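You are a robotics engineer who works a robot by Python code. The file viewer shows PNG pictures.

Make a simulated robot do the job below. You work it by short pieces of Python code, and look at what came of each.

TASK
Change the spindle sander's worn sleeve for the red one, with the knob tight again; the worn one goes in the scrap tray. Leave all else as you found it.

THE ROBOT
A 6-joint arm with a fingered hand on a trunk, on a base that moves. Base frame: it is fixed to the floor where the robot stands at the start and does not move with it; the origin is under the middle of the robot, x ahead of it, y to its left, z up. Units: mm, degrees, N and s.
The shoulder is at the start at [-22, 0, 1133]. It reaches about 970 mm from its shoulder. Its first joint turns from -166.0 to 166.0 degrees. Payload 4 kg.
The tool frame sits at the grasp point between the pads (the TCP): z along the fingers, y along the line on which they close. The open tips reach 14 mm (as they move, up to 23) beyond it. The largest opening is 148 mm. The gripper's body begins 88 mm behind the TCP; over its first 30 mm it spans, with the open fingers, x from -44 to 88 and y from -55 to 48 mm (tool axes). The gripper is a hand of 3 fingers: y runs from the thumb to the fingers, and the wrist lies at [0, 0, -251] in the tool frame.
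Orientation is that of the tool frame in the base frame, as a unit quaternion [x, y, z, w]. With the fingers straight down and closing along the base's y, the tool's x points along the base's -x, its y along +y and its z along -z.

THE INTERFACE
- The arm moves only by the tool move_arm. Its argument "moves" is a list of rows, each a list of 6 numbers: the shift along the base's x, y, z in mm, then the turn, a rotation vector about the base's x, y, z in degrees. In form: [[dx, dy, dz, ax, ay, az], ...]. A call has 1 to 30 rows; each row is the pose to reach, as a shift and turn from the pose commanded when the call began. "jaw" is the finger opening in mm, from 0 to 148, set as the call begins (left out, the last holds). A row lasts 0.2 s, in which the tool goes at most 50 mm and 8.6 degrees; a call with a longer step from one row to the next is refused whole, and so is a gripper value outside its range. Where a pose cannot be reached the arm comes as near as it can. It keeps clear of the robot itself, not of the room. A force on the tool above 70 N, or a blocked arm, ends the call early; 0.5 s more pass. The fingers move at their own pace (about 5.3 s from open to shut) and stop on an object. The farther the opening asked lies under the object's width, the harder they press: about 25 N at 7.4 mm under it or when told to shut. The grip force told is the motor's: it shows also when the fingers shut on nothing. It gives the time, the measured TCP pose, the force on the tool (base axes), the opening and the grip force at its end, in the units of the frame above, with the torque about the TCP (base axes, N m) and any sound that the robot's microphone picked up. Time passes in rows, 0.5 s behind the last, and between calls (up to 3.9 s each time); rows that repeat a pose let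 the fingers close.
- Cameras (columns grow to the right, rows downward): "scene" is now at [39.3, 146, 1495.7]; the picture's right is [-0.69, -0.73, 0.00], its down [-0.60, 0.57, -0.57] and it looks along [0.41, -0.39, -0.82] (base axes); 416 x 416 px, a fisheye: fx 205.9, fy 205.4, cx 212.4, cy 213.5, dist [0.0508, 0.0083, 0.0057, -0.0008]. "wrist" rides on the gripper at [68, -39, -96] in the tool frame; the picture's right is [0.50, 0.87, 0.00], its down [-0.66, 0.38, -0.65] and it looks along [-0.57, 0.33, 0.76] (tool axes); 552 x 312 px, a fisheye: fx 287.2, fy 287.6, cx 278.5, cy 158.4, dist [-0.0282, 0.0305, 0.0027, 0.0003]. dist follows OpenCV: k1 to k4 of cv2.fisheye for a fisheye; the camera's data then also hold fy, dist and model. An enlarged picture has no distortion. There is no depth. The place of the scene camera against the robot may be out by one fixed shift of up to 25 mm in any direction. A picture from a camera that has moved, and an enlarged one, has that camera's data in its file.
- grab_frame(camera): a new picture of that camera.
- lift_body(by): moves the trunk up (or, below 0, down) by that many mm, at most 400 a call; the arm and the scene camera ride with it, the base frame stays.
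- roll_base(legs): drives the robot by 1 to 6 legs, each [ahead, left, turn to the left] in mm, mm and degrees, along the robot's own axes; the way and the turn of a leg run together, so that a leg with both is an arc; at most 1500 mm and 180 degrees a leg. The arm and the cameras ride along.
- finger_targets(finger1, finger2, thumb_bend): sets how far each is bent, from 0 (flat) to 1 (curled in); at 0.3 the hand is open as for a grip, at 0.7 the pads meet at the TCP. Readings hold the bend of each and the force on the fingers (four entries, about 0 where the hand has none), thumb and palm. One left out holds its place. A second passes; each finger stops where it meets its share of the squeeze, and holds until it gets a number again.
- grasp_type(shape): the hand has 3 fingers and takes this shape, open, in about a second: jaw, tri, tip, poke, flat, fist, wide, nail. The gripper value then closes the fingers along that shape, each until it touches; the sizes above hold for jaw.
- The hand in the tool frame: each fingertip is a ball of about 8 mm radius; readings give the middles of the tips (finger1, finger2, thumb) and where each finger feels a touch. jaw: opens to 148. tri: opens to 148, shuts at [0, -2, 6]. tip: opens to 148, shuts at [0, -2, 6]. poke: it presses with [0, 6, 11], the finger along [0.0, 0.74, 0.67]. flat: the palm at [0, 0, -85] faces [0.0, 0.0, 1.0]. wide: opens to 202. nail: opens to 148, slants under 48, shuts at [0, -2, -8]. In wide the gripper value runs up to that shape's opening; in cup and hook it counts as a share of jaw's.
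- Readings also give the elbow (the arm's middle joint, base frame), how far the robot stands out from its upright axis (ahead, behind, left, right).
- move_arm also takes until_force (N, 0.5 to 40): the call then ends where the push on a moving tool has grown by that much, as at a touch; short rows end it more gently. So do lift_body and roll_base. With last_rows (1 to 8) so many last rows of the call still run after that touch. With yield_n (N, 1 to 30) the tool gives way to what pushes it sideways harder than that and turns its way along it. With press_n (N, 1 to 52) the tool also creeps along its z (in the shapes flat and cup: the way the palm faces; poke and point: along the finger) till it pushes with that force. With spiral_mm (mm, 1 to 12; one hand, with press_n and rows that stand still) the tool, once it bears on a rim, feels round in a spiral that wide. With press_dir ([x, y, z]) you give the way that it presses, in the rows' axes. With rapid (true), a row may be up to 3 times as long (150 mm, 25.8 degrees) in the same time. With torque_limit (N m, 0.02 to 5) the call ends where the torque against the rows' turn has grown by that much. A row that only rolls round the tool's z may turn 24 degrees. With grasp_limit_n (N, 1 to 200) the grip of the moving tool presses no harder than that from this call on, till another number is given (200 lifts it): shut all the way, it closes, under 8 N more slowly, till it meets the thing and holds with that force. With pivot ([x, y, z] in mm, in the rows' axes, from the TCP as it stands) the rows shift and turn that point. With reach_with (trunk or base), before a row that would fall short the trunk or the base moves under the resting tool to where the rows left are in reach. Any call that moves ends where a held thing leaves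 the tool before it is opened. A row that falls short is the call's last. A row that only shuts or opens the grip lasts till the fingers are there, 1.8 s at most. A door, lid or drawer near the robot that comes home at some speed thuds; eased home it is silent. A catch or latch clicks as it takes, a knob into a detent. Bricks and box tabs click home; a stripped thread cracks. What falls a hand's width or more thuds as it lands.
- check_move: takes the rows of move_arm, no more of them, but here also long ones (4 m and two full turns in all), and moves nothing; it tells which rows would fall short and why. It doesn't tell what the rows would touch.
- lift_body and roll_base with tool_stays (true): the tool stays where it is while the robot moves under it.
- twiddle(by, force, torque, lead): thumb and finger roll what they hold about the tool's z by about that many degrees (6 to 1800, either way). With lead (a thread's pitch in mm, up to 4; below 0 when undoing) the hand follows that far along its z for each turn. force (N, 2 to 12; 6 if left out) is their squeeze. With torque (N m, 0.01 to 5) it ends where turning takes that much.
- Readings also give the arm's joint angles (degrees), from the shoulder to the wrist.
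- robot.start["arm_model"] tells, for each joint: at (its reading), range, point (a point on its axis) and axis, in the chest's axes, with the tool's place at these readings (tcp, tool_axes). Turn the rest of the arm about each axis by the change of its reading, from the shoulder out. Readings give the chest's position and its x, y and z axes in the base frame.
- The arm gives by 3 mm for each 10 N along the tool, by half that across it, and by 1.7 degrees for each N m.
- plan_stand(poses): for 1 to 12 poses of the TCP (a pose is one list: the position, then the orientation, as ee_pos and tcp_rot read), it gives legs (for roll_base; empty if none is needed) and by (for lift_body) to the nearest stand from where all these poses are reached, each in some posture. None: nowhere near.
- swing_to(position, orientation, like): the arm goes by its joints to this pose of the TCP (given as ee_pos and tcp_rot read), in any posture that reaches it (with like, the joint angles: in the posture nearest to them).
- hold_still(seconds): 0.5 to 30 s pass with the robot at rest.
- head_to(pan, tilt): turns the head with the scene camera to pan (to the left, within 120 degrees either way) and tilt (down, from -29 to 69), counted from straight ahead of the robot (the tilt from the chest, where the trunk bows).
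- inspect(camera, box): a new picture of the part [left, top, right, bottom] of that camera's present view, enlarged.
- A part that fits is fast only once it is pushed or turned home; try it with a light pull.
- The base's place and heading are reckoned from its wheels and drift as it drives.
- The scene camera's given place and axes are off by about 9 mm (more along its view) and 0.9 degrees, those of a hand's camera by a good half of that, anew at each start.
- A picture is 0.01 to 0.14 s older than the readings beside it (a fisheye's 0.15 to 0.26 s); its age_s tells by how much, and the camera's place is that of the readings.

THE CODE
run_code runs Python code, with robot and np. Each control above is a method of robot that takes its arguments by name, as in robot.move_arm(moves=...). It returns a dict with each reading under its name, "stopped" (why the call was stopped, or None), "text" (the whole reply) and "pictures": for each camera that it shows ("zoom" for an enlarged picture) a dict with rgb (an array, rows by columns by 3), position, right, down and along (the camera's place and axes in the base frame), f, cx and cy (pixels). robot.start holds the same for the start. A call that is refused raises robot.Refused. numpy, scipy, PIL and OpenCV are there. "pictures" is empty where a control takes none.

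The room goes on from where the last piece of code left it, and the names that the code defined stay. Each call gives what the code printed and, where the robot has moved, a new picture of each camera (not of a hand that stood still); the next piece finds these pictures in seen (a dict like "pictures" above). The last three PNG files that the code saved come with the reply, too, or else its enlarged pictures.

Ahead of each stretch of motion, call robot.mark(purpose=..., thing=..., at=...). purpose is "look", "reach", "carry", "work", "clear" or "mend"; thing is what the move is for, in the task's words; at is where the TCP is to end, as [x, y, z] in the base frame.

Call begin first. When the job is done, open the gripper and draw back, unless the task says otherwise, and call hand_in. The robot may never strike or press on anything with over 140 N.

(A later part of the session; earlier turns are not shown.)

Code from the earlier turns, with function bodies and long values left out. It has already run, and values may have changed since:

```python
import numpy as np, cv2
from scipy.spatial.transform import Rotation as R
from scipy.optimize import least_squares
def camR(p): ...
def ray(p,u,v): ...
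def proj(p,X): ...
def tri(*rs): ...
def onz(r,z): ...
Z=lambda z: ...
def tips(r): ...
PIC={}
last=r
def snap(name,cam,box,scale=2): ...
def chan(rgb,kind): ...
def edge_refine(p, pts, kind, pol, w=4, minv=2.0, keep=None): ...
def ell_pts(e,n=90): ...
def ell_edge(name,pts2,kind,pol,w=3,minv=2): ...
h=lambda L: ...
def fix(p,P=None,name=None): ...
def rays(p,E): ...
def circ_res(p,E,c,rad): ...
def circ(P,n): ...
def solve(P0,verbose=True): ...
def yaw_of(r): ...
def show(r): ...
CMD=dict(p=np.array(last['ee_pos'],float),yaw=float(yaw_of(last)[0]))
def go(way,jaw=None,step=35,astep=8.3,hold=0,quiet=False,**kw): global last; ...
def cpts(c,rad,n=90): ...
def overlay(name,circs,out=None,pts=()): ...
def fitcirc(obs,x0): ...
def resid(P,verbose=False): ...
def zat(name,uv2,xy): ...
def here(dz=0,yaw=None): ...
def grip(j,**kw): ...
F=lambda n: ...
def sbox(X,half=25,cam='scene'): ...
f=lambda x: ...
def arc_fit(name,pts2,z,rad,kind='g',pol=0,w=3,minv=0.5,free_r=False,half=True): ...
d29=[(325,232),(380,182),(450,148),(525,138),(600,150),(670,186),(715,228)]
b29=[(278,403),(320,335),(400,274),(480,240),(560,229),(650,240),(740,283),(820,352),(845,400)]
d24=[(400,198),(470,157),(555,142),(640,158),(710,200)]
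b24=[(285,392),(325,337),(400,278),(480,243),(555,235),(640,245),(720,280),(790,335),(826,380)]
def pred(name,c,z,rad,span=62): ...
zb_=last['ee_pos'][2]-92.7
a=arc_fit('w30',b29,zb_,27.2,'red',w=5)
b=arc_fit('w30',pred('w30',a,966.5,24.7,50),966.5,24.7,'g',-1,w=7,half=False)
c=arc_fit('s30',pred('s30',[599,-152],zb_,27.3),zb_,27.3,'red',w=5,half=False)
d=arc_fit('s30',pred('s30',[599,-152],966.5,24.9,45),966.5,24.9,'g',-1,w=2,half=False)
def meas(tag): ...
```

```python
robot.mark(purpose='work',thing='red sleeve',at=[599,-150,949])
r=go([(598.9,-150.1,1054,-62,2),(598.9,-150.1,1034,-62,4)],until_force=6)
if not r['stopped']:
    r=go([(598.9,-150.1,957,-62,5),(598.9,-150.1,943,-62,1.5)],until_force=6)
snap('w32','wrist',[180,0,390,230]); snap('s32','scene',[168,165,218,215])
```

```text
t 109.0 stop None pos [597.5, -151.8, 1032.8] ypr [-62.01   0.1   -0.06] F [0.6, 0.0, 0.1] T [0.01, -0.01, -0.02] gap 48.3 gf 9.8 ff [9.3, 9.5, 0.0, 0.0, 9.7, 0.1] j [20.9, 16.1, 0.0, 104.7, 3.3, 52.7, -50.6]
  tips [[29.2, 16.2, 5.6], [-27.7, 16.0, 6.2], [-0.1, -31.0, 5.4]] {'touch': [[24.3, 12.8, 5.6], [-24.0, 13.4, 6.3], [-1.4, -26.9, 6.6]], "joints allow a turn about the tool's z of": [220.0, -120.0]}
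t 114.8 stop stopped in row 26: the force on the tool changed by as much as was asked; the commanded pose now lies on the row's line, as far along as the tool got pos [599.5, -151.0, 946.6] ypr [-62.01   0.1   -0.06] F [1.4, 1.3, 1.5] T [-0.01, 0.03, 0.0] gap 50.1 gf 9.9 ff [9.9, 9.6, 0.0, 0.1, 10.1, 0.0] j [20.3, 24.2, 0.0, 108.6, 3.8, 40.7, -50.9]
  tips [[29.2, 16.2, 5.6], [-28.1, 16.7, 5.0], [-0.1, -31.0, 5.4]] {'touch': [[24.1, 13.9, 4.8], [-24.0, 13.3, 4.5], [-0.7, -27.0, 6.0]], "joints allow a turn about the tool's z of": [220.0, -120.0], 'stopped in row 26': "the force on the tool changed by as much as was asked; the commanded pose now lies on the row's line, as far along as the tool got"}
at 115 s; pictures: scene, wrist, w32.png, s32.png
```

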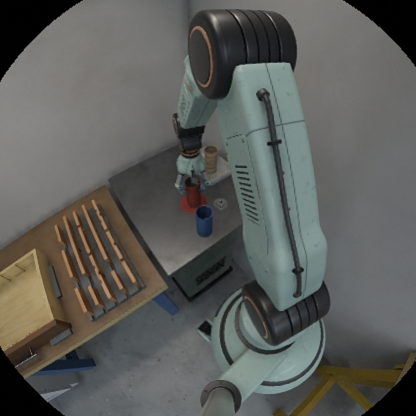

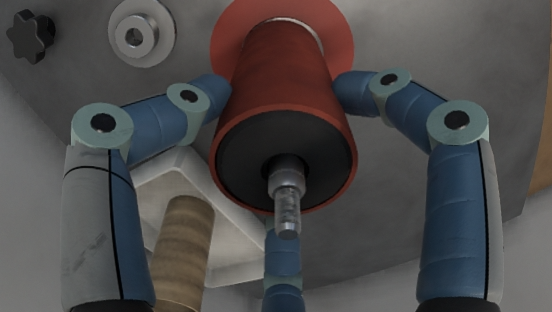

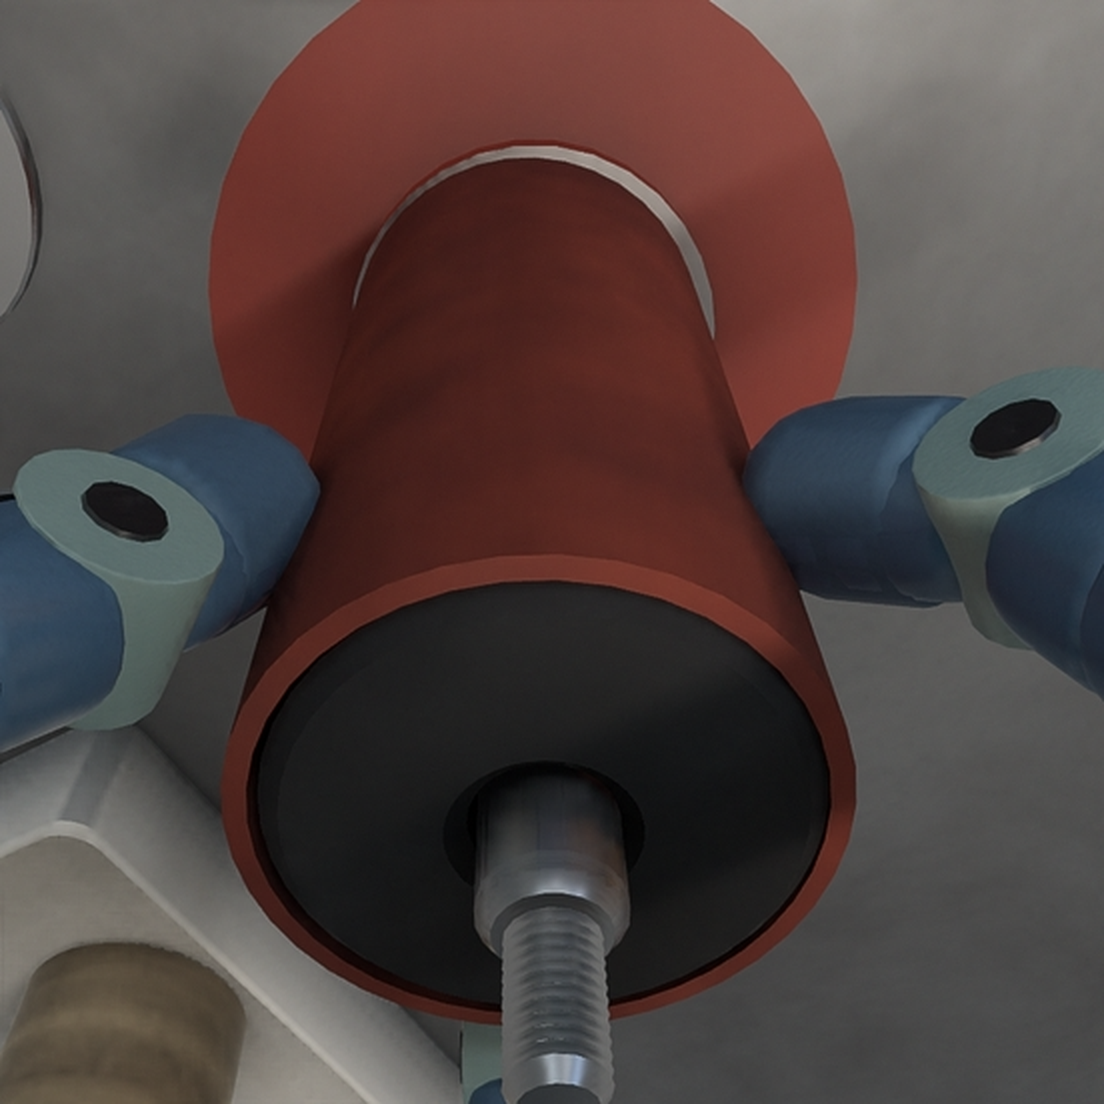

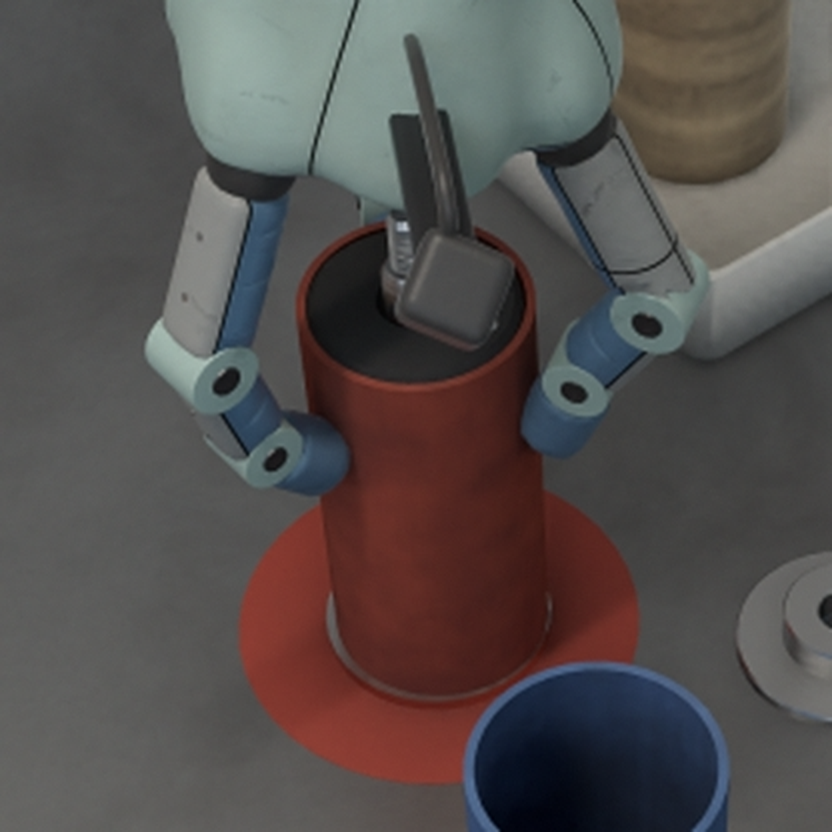

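```python
CMD['p'][:2]=[598.9,-150.1]
robot.mark(purpose='clear',thing='red sleeve',at=[599,-150,1015])
grip(68,quiet=True)
r=go([(598.9,-150.1,1012,-56,16)])
snap('w33','wrist',[205,20,365,180],1)
robot.mark(purpose='reach',thing='washer',at=[524,-221.5,869])
r=go([(590,-158,1028,-51,20),(548,-198,1026,-40,30),(528,-217,995,-33,30),(524,-221.6,945,-30,28),(524,-221.6,905,-30,20)],jaw=42)
snap('w34','wrist',[215,20,355,160],1); snap('s34','scene',[168,165,218,215])
```

```text
t 117.4 stop None pos [598.5, -151.6, 1011.0] ypr [-55.79  -0.05   0.15] F [0.4, -0.5, 0.8] T [-0.02, 0.01, -0.04] gap 68.0 gf 0.0 ff [0.0, 0.1, 0.0, 0.1, 0.0, 0.0] j [20.7, 17.8, 0.0, 106.2, 3.4, 49.2, -56.8]
  tips [[35.9, 20.2, 6.0], [-35.8, 20.7, 5.5], [0.5, -42.0, 5.9]] {"joints allow a turn about the tool's z of": [230.0, -110.0]}
t 119.8 stop None pos [523.5, -221.5, 904.2] ypr [-29.66   0.14   0.08] F [0.4, 0.1, 0.3] T [-0.01, 0.03, 0.01] gap 40.9 gf 0.1 ff [0.0, 0.1, 0.0, 0.1, 0.0, 0.0] j [32.3, 25.9, 0.0, 117.1, 7.3, 31.3, -98.5]
  tips [[25.1, 14.9, 6.4], [-24.3, 14.6, 5.8], [-0.3, -29.9, 6.1]] {"joints allow a turn about the tool's z of": [270.0, -70.0]}
at 120 s; pictures: scene, wrist, w33.png, w34.png, s34.png
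```

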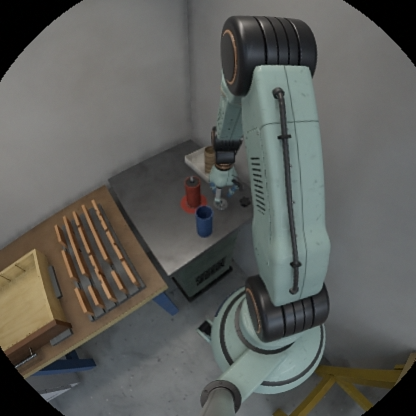

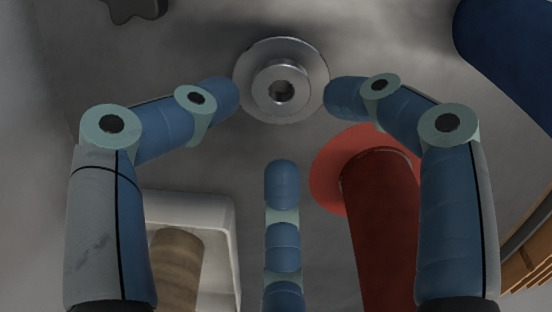

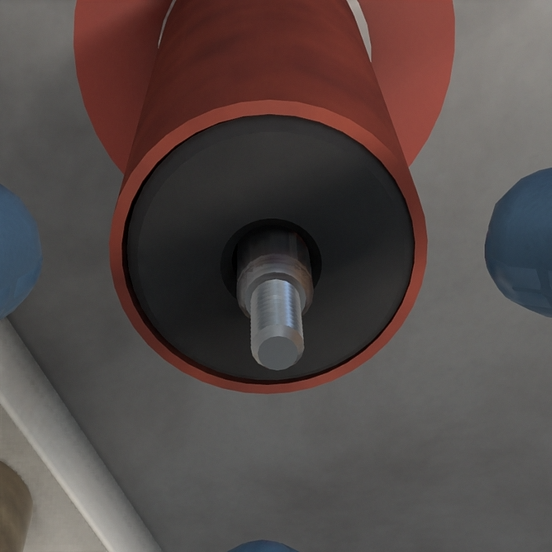

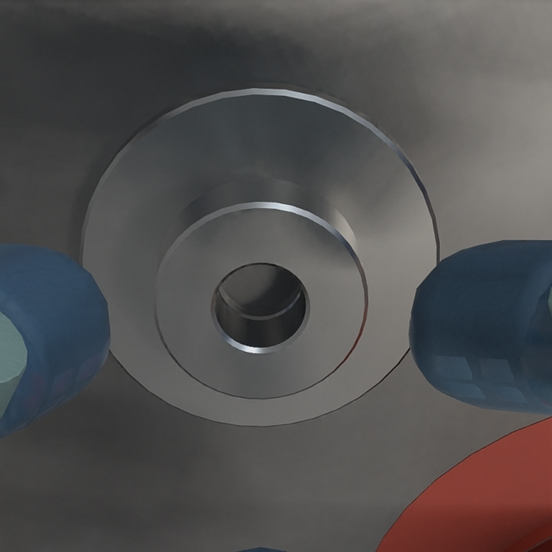

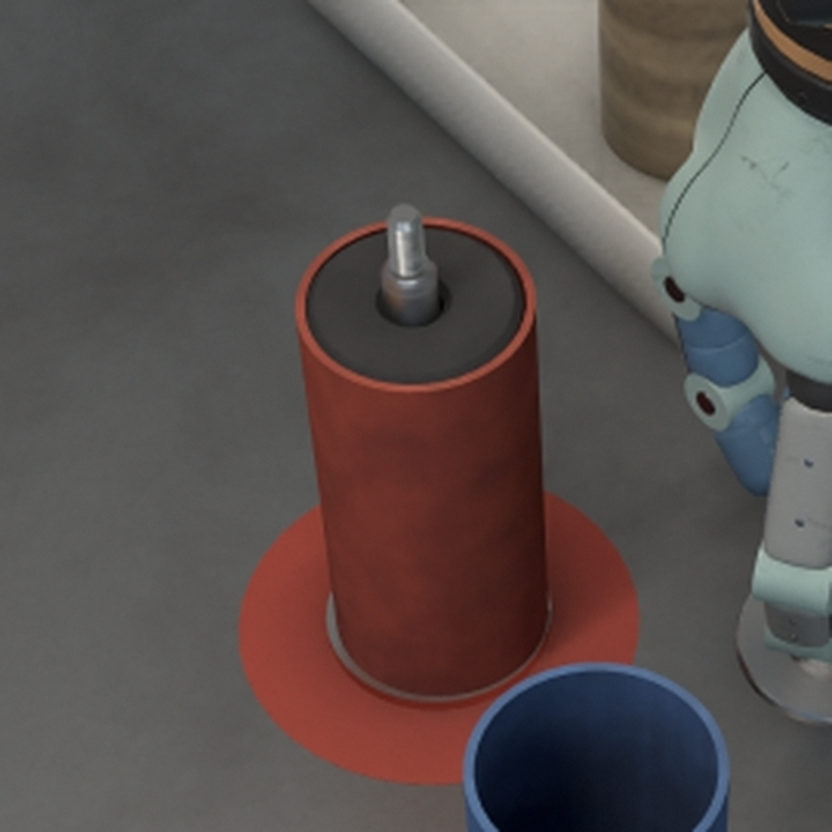

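```python
r=go([(524,-221.6,876,-30,5),(524,-221.6,865,-30,1.3)],until_force=2.5)
CMD['p'][:2]=[524,-221.6]
r=grip(15,grasp_limit_n=12,hold=5)
snap('w35','wrist',[205,50,365,210],1)
ff=r['finger forces']; assert min(ff[0],ff[1],ff[4])>3
robot.mark(purpose='carry',thing='washer',at=[599.5,-150,988])
y=CMD['yaw']
r=go([here(16)+(8,),(524,-221.6,960,y,26),(533,-213,1005,y,25),(565,-183,1032,y,25),(592,-157,1033,y,20),(599.4,-150,1026,y,6)],hold=1)
snap('w36','wrist',[205,20,365,180]); snap('s36','scene',[168,152,218,202])
```

```text
t 122.9 stop stopped in row 13: the force on the tool changed by as much as was asked; the commanded pose now lies on the row's line, as far along as the tool got pos [524.9, -222.2, 869.0] ypr [-29.66   0.14   0.08] F [-0.4, 0.1, 1.2] T [0.01, -0.02, 0.02] gap 41.3 gf 0.1 ff [0.3, 0.0, 0.0, 0.1, 0.0, 0.1] j [31.9, 30.4, 0.0, 117.0, 8.3, 26.9, -99.3]
  tips [[25.1, 14.9, 6.4], [-24.3, 14.6, 5.8], [-0.3, -29.9, 6.1]] {"joints allow a turn about the tool's z of": [270.0, -70.0], 'stopped in row 13': "the force on the tool changed by as much as was asked; the commanded pose now lies on the row's line, as far along as the tool got"}
t 124.8 stop None pos [524.7, -222.7, 869.4] ypr [-29.66   0.14   0.08] F [0.1, 0.7, 0.7] T [-0.01, -0.03, 0.04] gap 25.4 gf 11.2 ff [9.8, 10.3, 0.0, 0.0, 10.4, 0.0] j [32.0, 30.4, 0.0, 117.0, 8.3, 26.9, -99.3]
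  tips [[18.0, 10.2, 6.1], [-17.3, 10.2, 5.8], [-0.1, -21.5, 6.4]] {'mean force': [-0.19, 0.02, 1.18], 'touch': [[12.3, 8.5, 5.5], [-14.0, 7.4, 5.9], [0.1, -14.6, 6.0]], "joints allow a turn about the tool's z of": [270.0, -70.0]}
t 126.2 stop stopped in row 5: the held thing left the tool; the commanded pose is now the measured one pos [522.4, -222.9, 955.2] ypr [-29.66   0.     0.  ] F [-0.2, 0.1, 0.4] T [0.03, 0.01, -0.01] gap 17.2 gf 6.1 ff [0.0, 0.0, 0.0, 0.1, 0.1, 0.1] j [32.9, 19.8, 0.0, 115.9, 6.2, 38.5, -97.7]
  tips [[9.4, 5.9, 2.9], [-10.2, 6.7, 1.9], [-0.4, -13.2, 3.5]] {"joints allow a turn about the tool's z of": [270.0, -70.0], 'stopped in row 5': 'the held thing left the tool; the commanded pose is now the measured one'}
at 126 s; pictures: scene, wrist, w35.png, w36.png, s36.png
```

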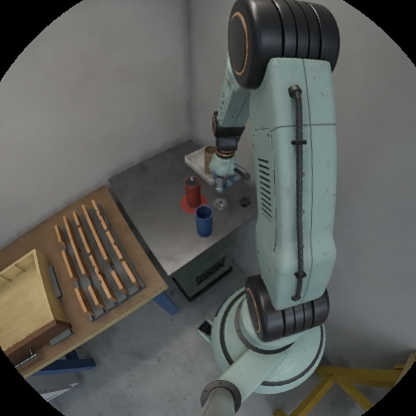

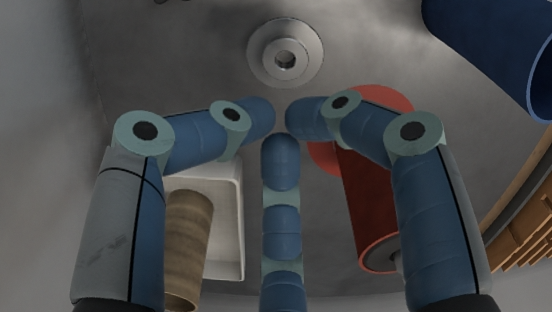

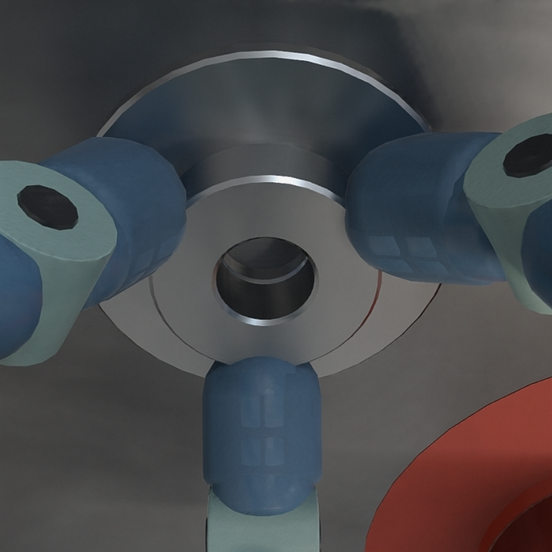

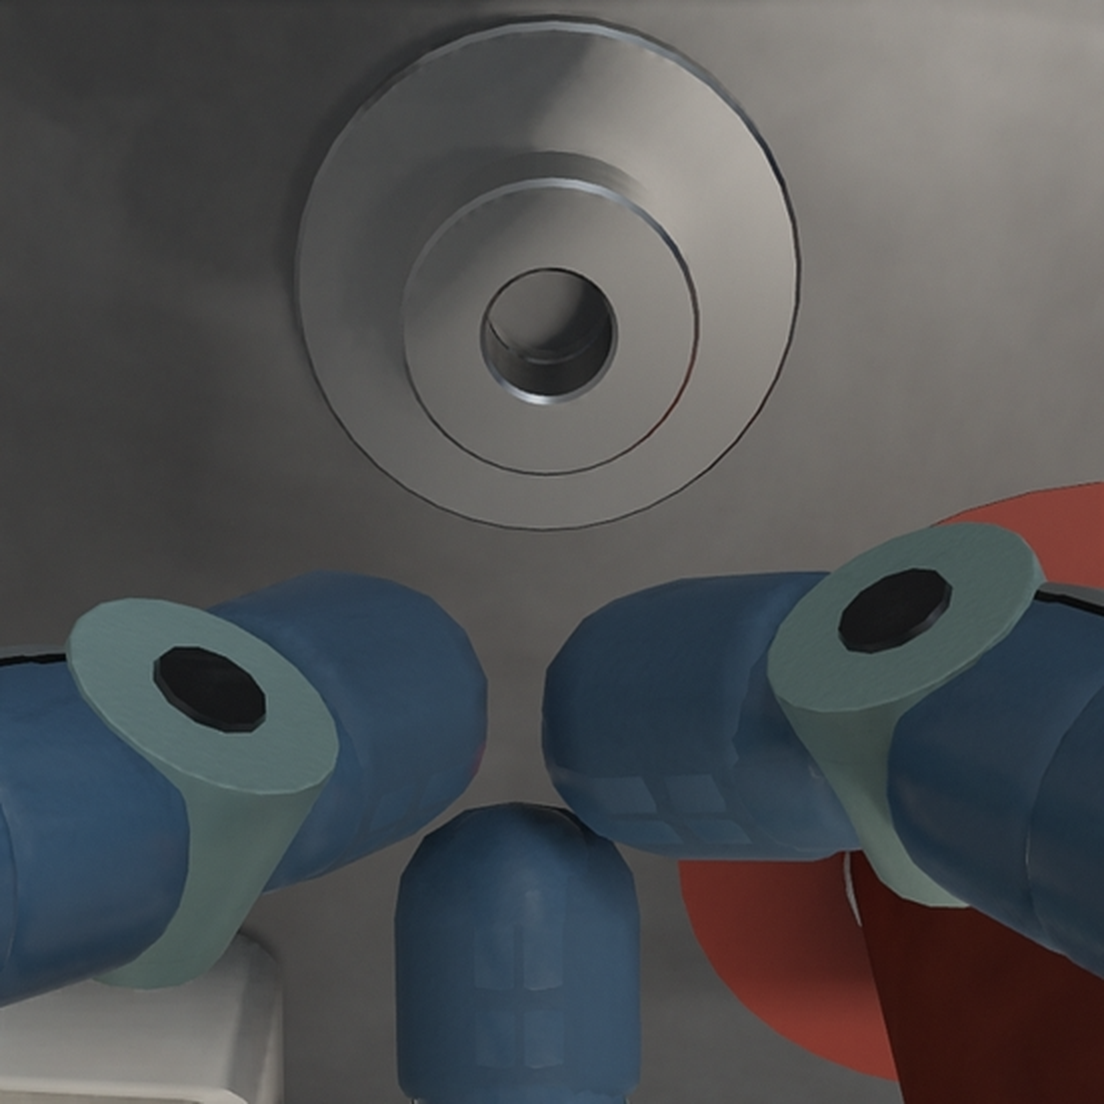

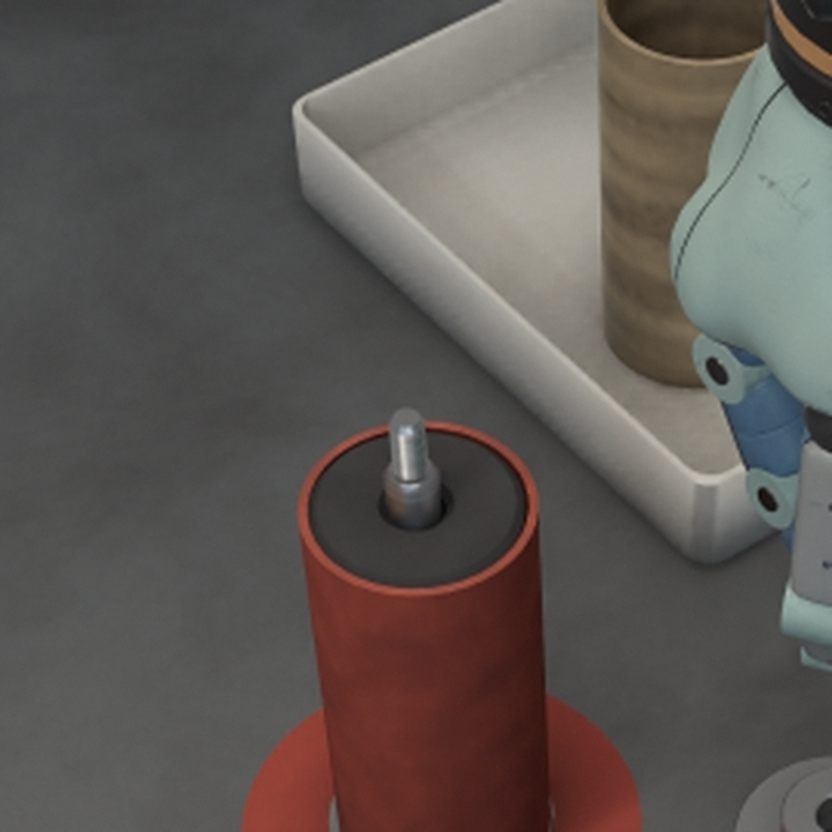

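```python
w_now=onz(ray(F('w36'),*h([(549,335)])[0]),864.5); w_bef=onz(ray(F('w34'),260,307),864.5); print(w_now,w_bef,last['text'][-200:])
robot.mark(purpose='mend',thing='washer',at=[524,-221.5,868])
y=CMD['yaw']; tx,ty=np.array([523.5,-221.5])+(w_now-w_bef)[:2]
r=go([(tx,ty,904,y,14)],jaw=38)
snap('w37','wrist',[215,20,355,160],1)
```

```text
[ 524.17 -219.93  864.5 ] [ 523.85 -222.95  864.5 ]  [[0.9923, 0.0013, -0.1239], [-0.0013, 1.0, -0.0002], [0.1239, 0.0004, 0.9923]]
head pan, tilt: [-43.5, 55.5]
stopped in row 5: the held thing left the tool; the commanded pose is now the measured one
t 127.5 stop None pos [525.0, -221.7, 904.4] ypr [-29.66   0.14   0.08] F [-0.4, -0.4, -0.1] T [-0.01, 0.02, -0.02] gap 37.4 gf 0.1 ff [0.0, 0.0, 0.0, 0.0, 0.0, 0.0] j [32.0, 25.8, 0.0, 116.9, 7.2, 31.5, -98.1]
  tips [[23.5, 13.8, 5.8], [-23.5, 13.8, 6.2], [0.5, -27.1, 6.2]] {"joints allow a turn about the tool's z of": [270.0, -70.0]}
at 128 s; pictures: scene, wrist, w37.png
```

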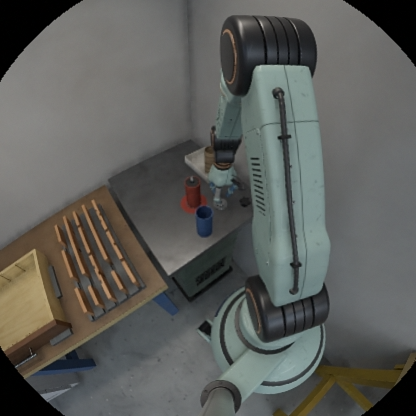

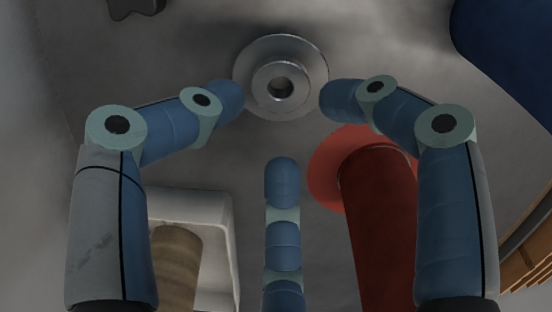

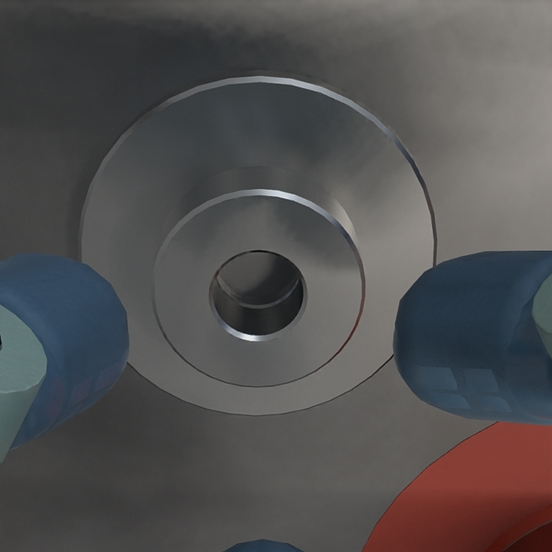

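```python
tx-=1.8;ty-=0.3
r=go([(tx,ty,880,y,10),(tx,ty,871.5,y,4.5)])
r=go([here()],hold=5,press_n=6)
snap('w38','wrist',[205,50,365,210],1)
r=go([here()],jaw=15,grasp_limit_n=9,hold=6,press_n=6)
snap('w39','wrist',[205,50,365,210],1)
```

```text
t 128.9 stop None pos [523.0, -219.9, 872.5] ypr [-29.66   0.14   0.08] F [0.3, 0.0, 0.0] T [-0.01, 0.02, 0.0] gap 37.4 gf 0.0 ff [0.0, 0.0, 0.1, 0.1, 0.0, 0.0] j [31.8, 29.8, 0.0, 117.5, 8.2, 26.9, -99.0]
  tips [[23.5, 13.8, 5.8], [-23.5, 13.8, 6.2], [0.5, -27.1, 6.2]] {"joints allow a turn about the tool's z of": [270.0, -70.0]}
t 130.6 stop None pos [523.6, -218.0, 868.8] ypr [-29.66  -0.22   0.06] F [1.0, 1.2, 6.4] T [0.01, -0.22, 0.04] gap 37.9 gf 0.0 ff [0.1, 7.1, 0.1, 0.1, 0.0, 0.0] j [31.8, 30.2, 0.0, 117.6, 8.8, 26.2, -99.6]
  tips [[24.5, 13.3, 7.2], [-22.4, 13.3, 6.4], [0.1, -26.2, 5.5]] {'mean force': [0.18, 0.45, 3.93], 'touch': [None, [-20.9, 11.9, 14.7], None], "joints allow a turn about the tool's z of": [270.0, -70.0]}
t 132.6 stop None pos [523.3, -219.2, 867.5] ypr [-29.8    0.03   0.11] F [-0.8, -0.3, 5.8] T [0.04, 0.01, -0.02] gap 33.3 gf 8.5 ff [8.4, 6.6, 0.0, 0.0, 6.5, 0.0] j [31.7, 30.4, 0.0, 117.5, 8.4, 26.5, -99.3]
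  tips [[18.2, 10.5, 4.5], [-18.1, 10.4, 4.1], [-0.1, -22.9, 4.1]] {'mean force': [-0.05, 0.51, 4.73], 'touch': [[14.4, 8.2, 6.8], [-13.1, 6.8, 3.5], [0.4, -16.0, 4.2]], "joints allow a turn about the tool's z of": [270.0, -70.0]}
at 133 s; pictures: scene, wrist, w38.png, w39.png
```

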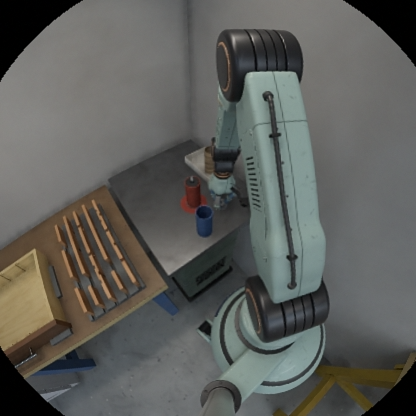

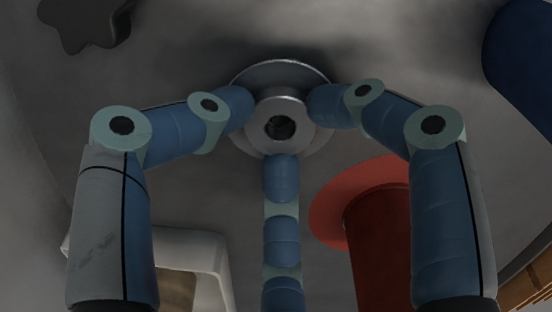

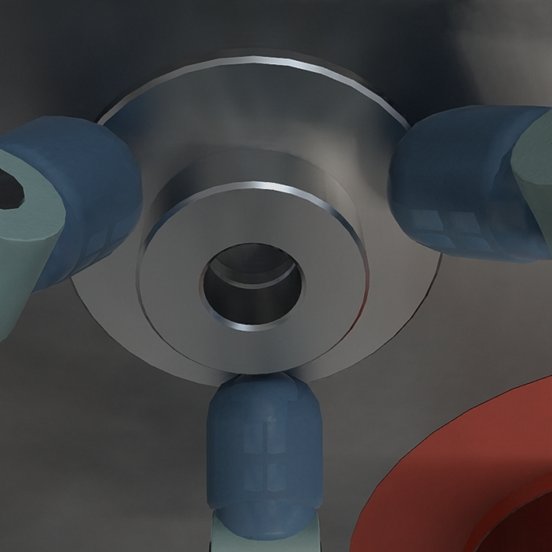

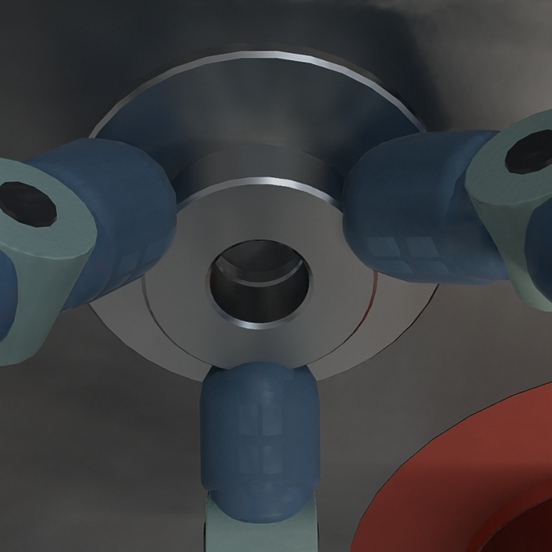

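```python
r=go([here()],grasp_limit_n=1.5,hold=6,press_n=12)
snap('w40','wrist',[205,50,365,210],1)
```

```text
t 134.2 stop None pos [523.4, -219.0, 867.6] ypr [-29.8   0.    0. ] F [0.0, 1.2, 11.6] T [0.0, 0.01, -0.05] gap 33.8 gf 1.5 ff [5.3, 4.4, 0.1, 0.0, 5.2, 0.1] j [31.7, 30.3, 0.0, 117.5, 8.3, 26.4, -99.0]
  tips [[19.0, 10.0, 4.8], [-19.2, 9.5, 5.1], [-0.1, -22.6, 5.5]] {'mean force': [-0.43, 0.84, 11.36], 'touch': [[14.6, 8.6, 9.5], [-14.6, 9.8, 10.3], [-0.2, -22.3, 11.2]], "joints allow a turn about the tool's z of": [270.0, -70.0]}
at 134 s; pictures: scene, wrist, w40.png
```

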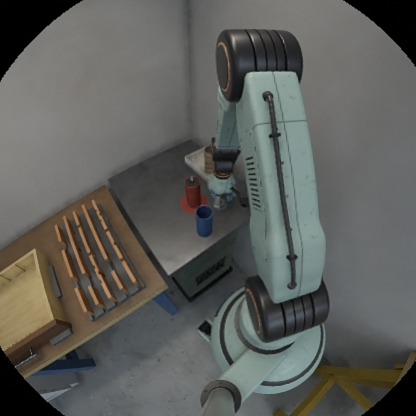

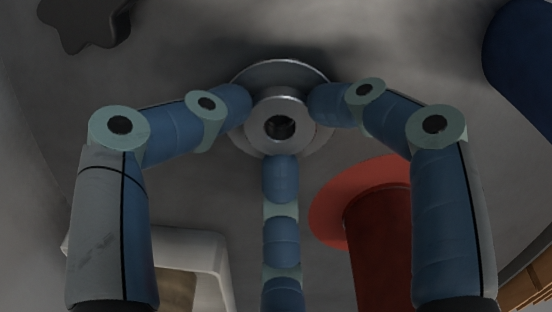

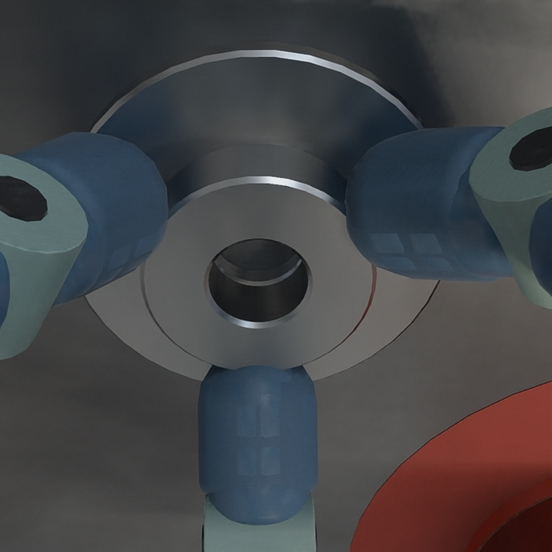

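```python
r=go([here()],grasp_limit_n=8,hold=5,press_n=12)
snap('w41','wrist',[205,50,365,210],1)
r=go([here(8)+(2,),here(20)+(4,)],hold=2)
snap('w42','wrist',[205,50,365,210],1); snap('s42','scene',sbox(last['ee_pos']),1)
```

```text
t 135.6 stop None pos [523.3, -219.3, 867.4] ypr [-29.91   0.     0.  ] F [-0.4, 0.9, 11.0] T [-0.05, 0.04, -0.02] gap 33.2 gf 8.0 ff [7.9, 7.2, 0.0, 0.1, 9.8, 0.1] j [31.6, 30.4, 0.0, 117.5, 8.1, 26.3, -98.8]
  tips [[19.0, 10.2, 4.5], [-18.4, 10.7, 3.5], [-0.4, -22.4, 5.1]] {'mean force': [-0.65, 0.53, 11.59], 'touch': [[15.0, 8.2, 7.2], [-13.9, 7.4, 7.2], [-0.3, -19.7, 8.7]], "joints allow a turn about the tool's z of": [270.0, -70.0]}
t 137.6 stop None pos [522.4, -219.4, 882.5] ypr [-29.8    0.03   0.11] F [0.6, -0.2, -1.6] T [0.02, 0.02, 0.01] gap 31.2 gf 7.9 ff [4.4, 4.3, 0.0, 0.1, 5.5, 0.0] j [31.9, 28.2, 0.0, 117.6, 7.9, 28.4, -98.8]
  tips [[19.1, 9.3, 4.6], [-18.3, 9.2, 5.3], [-0.6, -22.7, 6.1]] {'mean force': [0.1, -0.23, -0.81], 'touch': [[14.1, 5.5, 7.2], [-12.5, 5.6, 5.4], [0.0, -16.9, 6.1]], "joints allow a turn about the tool's z of": [270.0, -70.0]}
at 138 s; pictures: scene, wrist, w41.png, w42.png, s42.png
```

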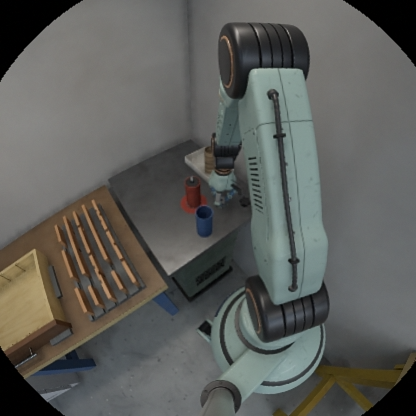

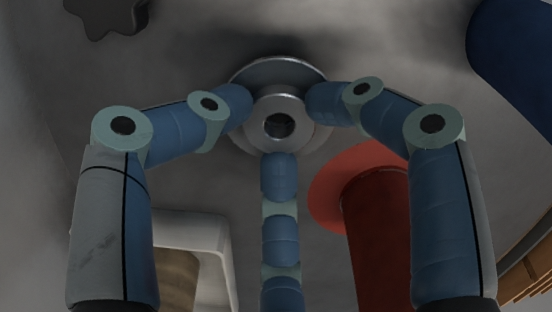

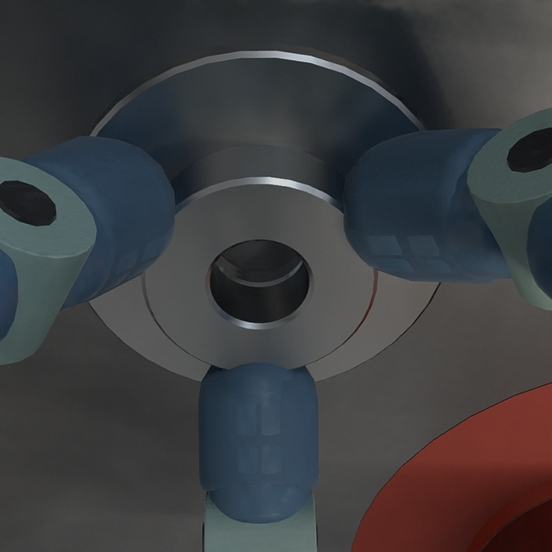

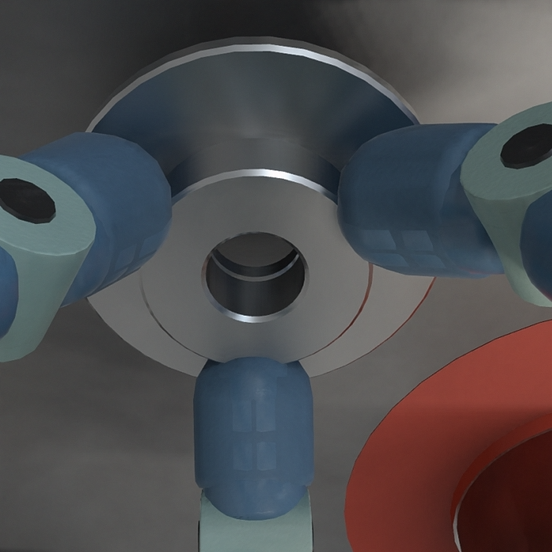

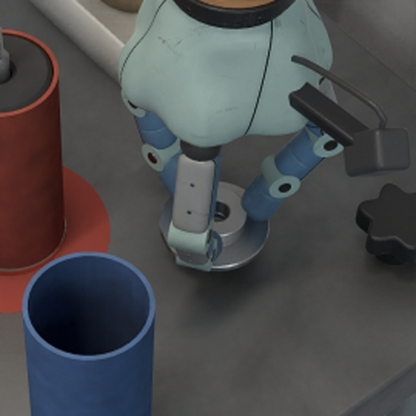

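```python
last=robot.hold_still(seconds=1.5); show(last)
snap('w43','wrist',[205,50,365,210],2)
def wpose(name,x0=None,verbose=True):
    # washer pose in tool axes from the bright chamfers
    p=F(name); Rt=R.from_quat(PIC[name]['q']); ee=PIC[name]['ee']
    return p,Rt,ee
a=PIC['w42']['rgb'].astype(np.float32).mean(2);b=PIC['w43']['rgb'].astype(np.float32).mean(2)
for nm,(x0,y0,x1,y1) in dict(hole=(190,220,320,335),flange=(170,25,350,90)).items():
    print(nm,cv2.phaseCorrelate(a[y0:y1,x0:x1].copy(),b[y0:y1,x0:x1].copy(),cv2.createHanningWindow((x1-x0,y1-y0),cv2.CV_32F)))
```

```text
t 139.1 stop None pos [522.3, -219.3, 882.4] ypr [-29.8    0.03   0.11] F [-0.1, -0.1, -1.9] T [-0.02, 0.0, -0.02] gap 31.8 gf 7.9 ff [4.5, 4.5, 0.0, 0.1, 5.9, 0.0] j [31.9, 28.2, 0.0, 117.6, 7.9, 28.4, -98.8]
  tips [[19.1, 9.3, 4.6], [-18.3, 9.2, 5.3], [0.0, -22.1, 4.6]] {'mean force': [-0.07, 0.17, -1.2], 'touch': [[15.1, 6.3, 5.8], [-13.0, 5.5, 5.1], [0.3, -16.7, 5.0]]}
hole ((1.2438320111961048, 0.10974205057797803), 1.0048736011834791)
flange ((0.9164356364830439, 0.9160248284207455), 0.854362420645761)
at 139 s; pictures: scene, wrist, w43.png
```

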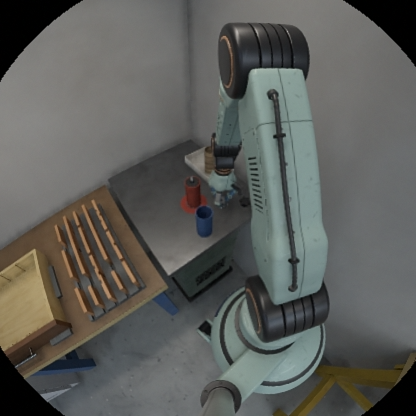

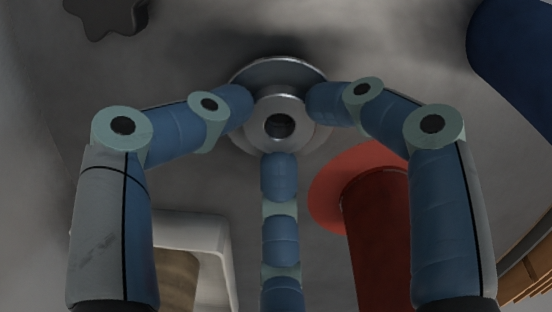

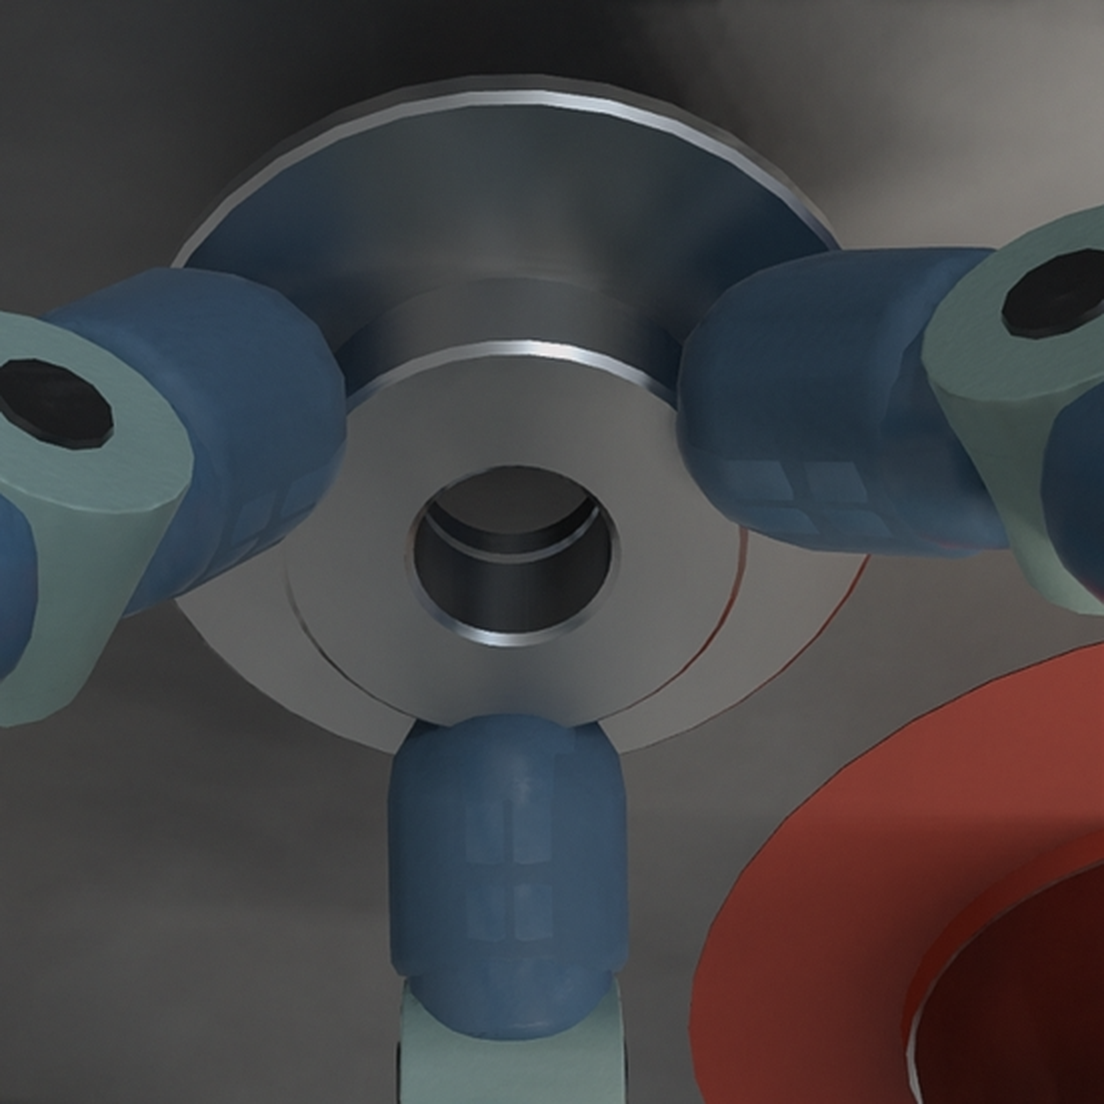

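```python
from scipy.interpolate import BSpline
def smooth(ctrl,n):
    C=np.array([np.r_[CMD['p'],CMD['yaw']]]+[list(c) for c in ctrl],float); k=min(2,len(C)-1)
    kn=np.r_[[0]*k,np.linspace(0,1,len(C)-k+1),[1]*k]; P=BSpline(kn,C,k)(np.linspace(0,1,600))
    L=np.r_[0,np.cumsum(np.linalg.norm(np.diff(P[:,:3],axis=0),axis=1))]
    v=np.minimum(1,np.minimum(np.arange(1,n+1),np.arange(n,0,-1))/(0.25*n)); u=np.cumsum(v)/v.sum()*L[-1]
    return [tuple(np.interp(a,L,P[:,i]) for i in range(4))+(49,) for a in u]
robot.mark(purpose='carry',thing='washer',at=[599.5,-150,988])
print(CMD); OFF=np.array(last['ee_pos'])-CMD['p']; print(OFF)
CMD['p']=np.array([522.8,-219.3,882.8]); y=CMD['yaw']
r=go(smooth([(523,-219,985,y),(552,-193,1032,y),(599.4,-150,1027,y)],24),hold=1)
snap('w44','wrist',[205,20,365,180]); snap('s44','scene',[168,152,218,202])
```

```text
{'p': array([ 523.3, -219.3,  887.4]), 'yaw': np.float64(-29.907129506378993)}
[-1.  0. -5.]
t 144.6 stop None pos [600.2, -151.1, 1027.5] ypr [-29.8    0.03   0.11] F [-0.1, 0.0, -0.5] T [0.02, 0.01, 0.03] gap 31.8 gf 8.3 ff [4.4, 5.3, 0.1, 0.0, 6.1, 0.0] j [20.6, 16.7, 0.0, 104.8, 3.2, 52.0, -82.5]
  tips [[19.1, 10.2, 5.5], [-18.9, 9.4, 5.3], [0.0, -22.1, 4.6]] {'touch': [[13.9, 6.0, 5.2], [-12.9, 5.6, 4.9], [0.5, -16.9, 5.0]], "joints allow a turn about the tool's z of": [250.0, -90.0]}
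at 145 s; pictures: scene, wrist, w44.png, s44.png
```

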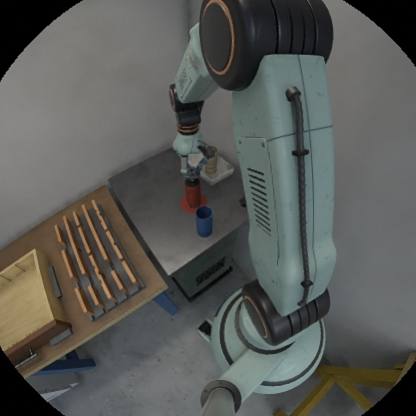

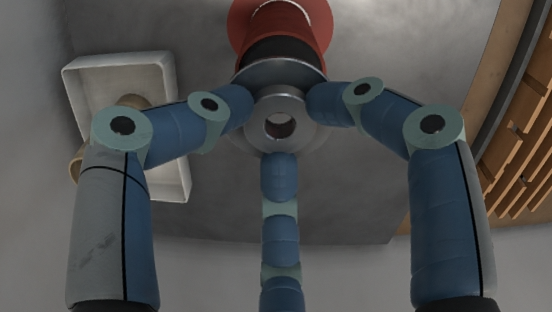

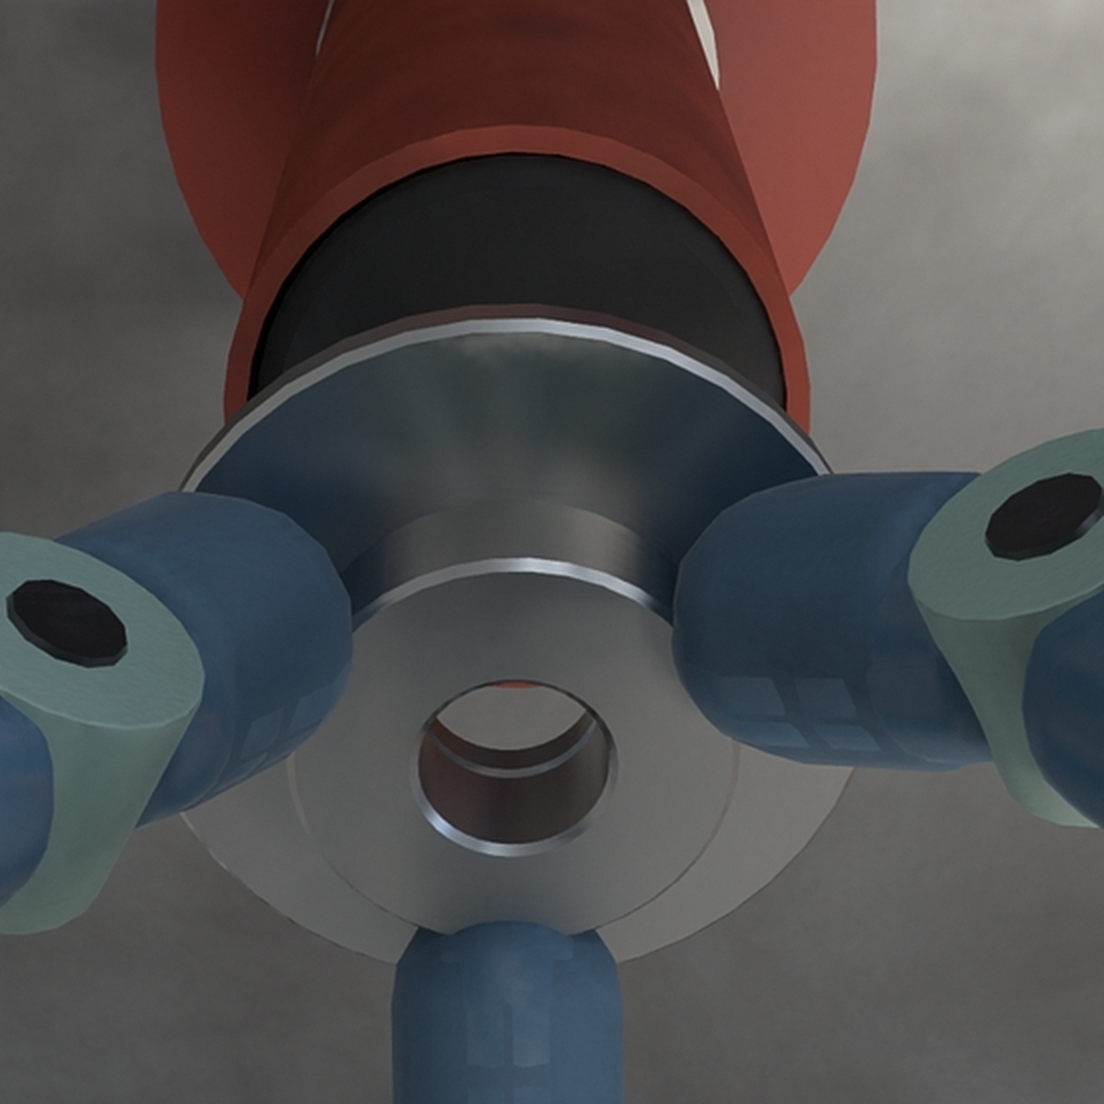

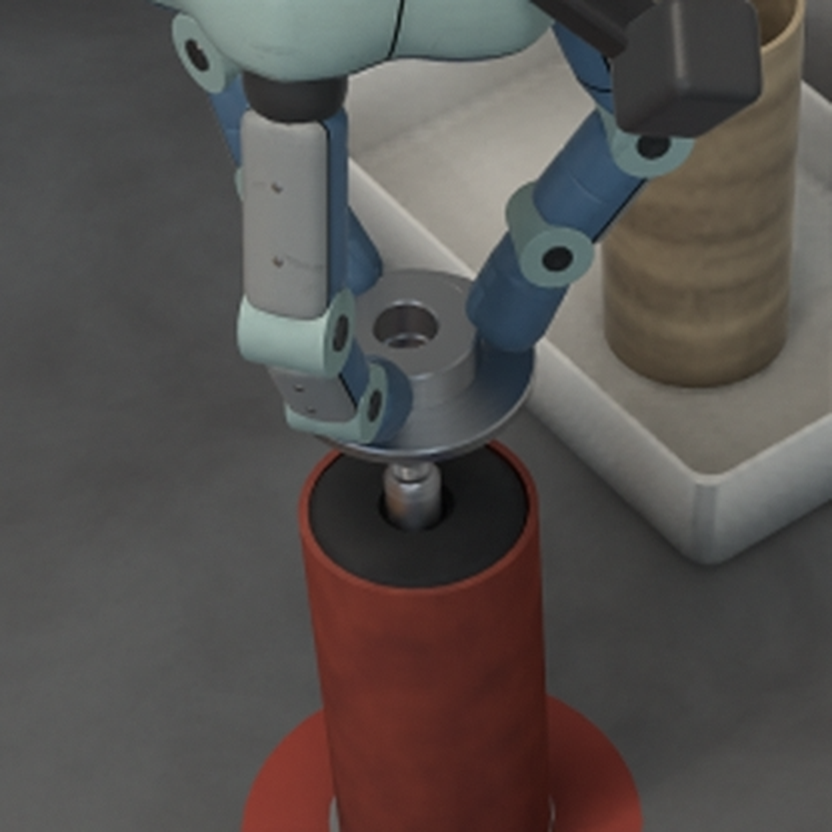

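```python
zt_=last['ee_pos'][2]
sl=arc_fit('w44',[(249,395),(270,305),(340,215),(430,165),(520,153),(620,170),(710,230),(770,320),(787,400)],969.5,24.9,'red',1)
fl=arc_fit('w44',[(200,485),(270,410),(380,352),(520,332),(650,355),(750,405),(815,470)],zt_-14.8,26.9,'g',1)
ho=onz(ray(F('w44'),*h([(514,772)])[0]),zt_-5)
print(fl-sl,ho[:2]-sl)
sl2=arc_fit('s44',[(311,500),(320,545),(360,578),(420,588),(480,572),(520,538),(528,500)],969.5,24.9,'red',1)
print(onz(ray(F('s44'),*h([(405,324)])[0]),zt_-5)[:2]-sl2)
print('ref', onz(ray(F('s19'),*h([(402,313)])[0]),1033.5-4.5)[:2]-sl2, 'stud',onz(ray(F('s36'),*h([(406,418)])[0]),997)[:2]-sl2)
```

```text
w44 z 969.5 -> [ 600.65 -150.56] 108 mad 0.03
w44 z 1012.7 -> [ 601.01 -151.17] 68 mad 0.02
[ 0.37 -0.61] [ 0.74 -0.49]
s44 z 969.5 -> [ 597.65 -151.46] 127 mad 0.05
[ 1.92 -1.99]
ref [-0.71  0.66] stud [0.91 0.58]
at 145 s; pictures: none, as the robot has not moved
```

```python
r=go([(599.3,-149.3,1018,y,3),(599.3,-149.3,1004,y,2.5),(599.3,-149.3,982,y,1.5)],until_force=5)
snap('w45','wrist',[205,50,365,210]); snap('s45','scene',[168,155,218,205])
```

```text
t 150.0 stop stopped in row 25: the force on the tool changed by as much as was asked; the commanded pose now lies on the row's line, as far along as the tool got pos [599.5, -149.8, 988.3] ypr [-29.8    0.03   0.11] F [0.4, -0.1, 0.4] T [0.01, -0.01, -0.03] gap 31.5 gf 8.3 ff [5.1, 5.0, 0.1, 0.0, 6.3, 0.0] j [20.3, 20.1, 0.0, 107.1, 3.4, 46.3, -82.6]
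  tips [[19.7, 8.8, 5.2], [-18.9, 9.3, 4.3], [0.0, -22.1, 4.6]] {'touch': [[14.2, 5.4, 4.8], [-12.8, 7.0, 4.6], [-0.3, -17.1, 5.1]], "joints allow a turn about the tool's z of": [250.0, -90.0], 'stopped in row 25': "the force on the tool changed by as much as was asked; the commanded pose now lies on the row's line, as far along as the tool got"}
at 150 s; pictures: scene, wrist, w45.png, s45.png
```

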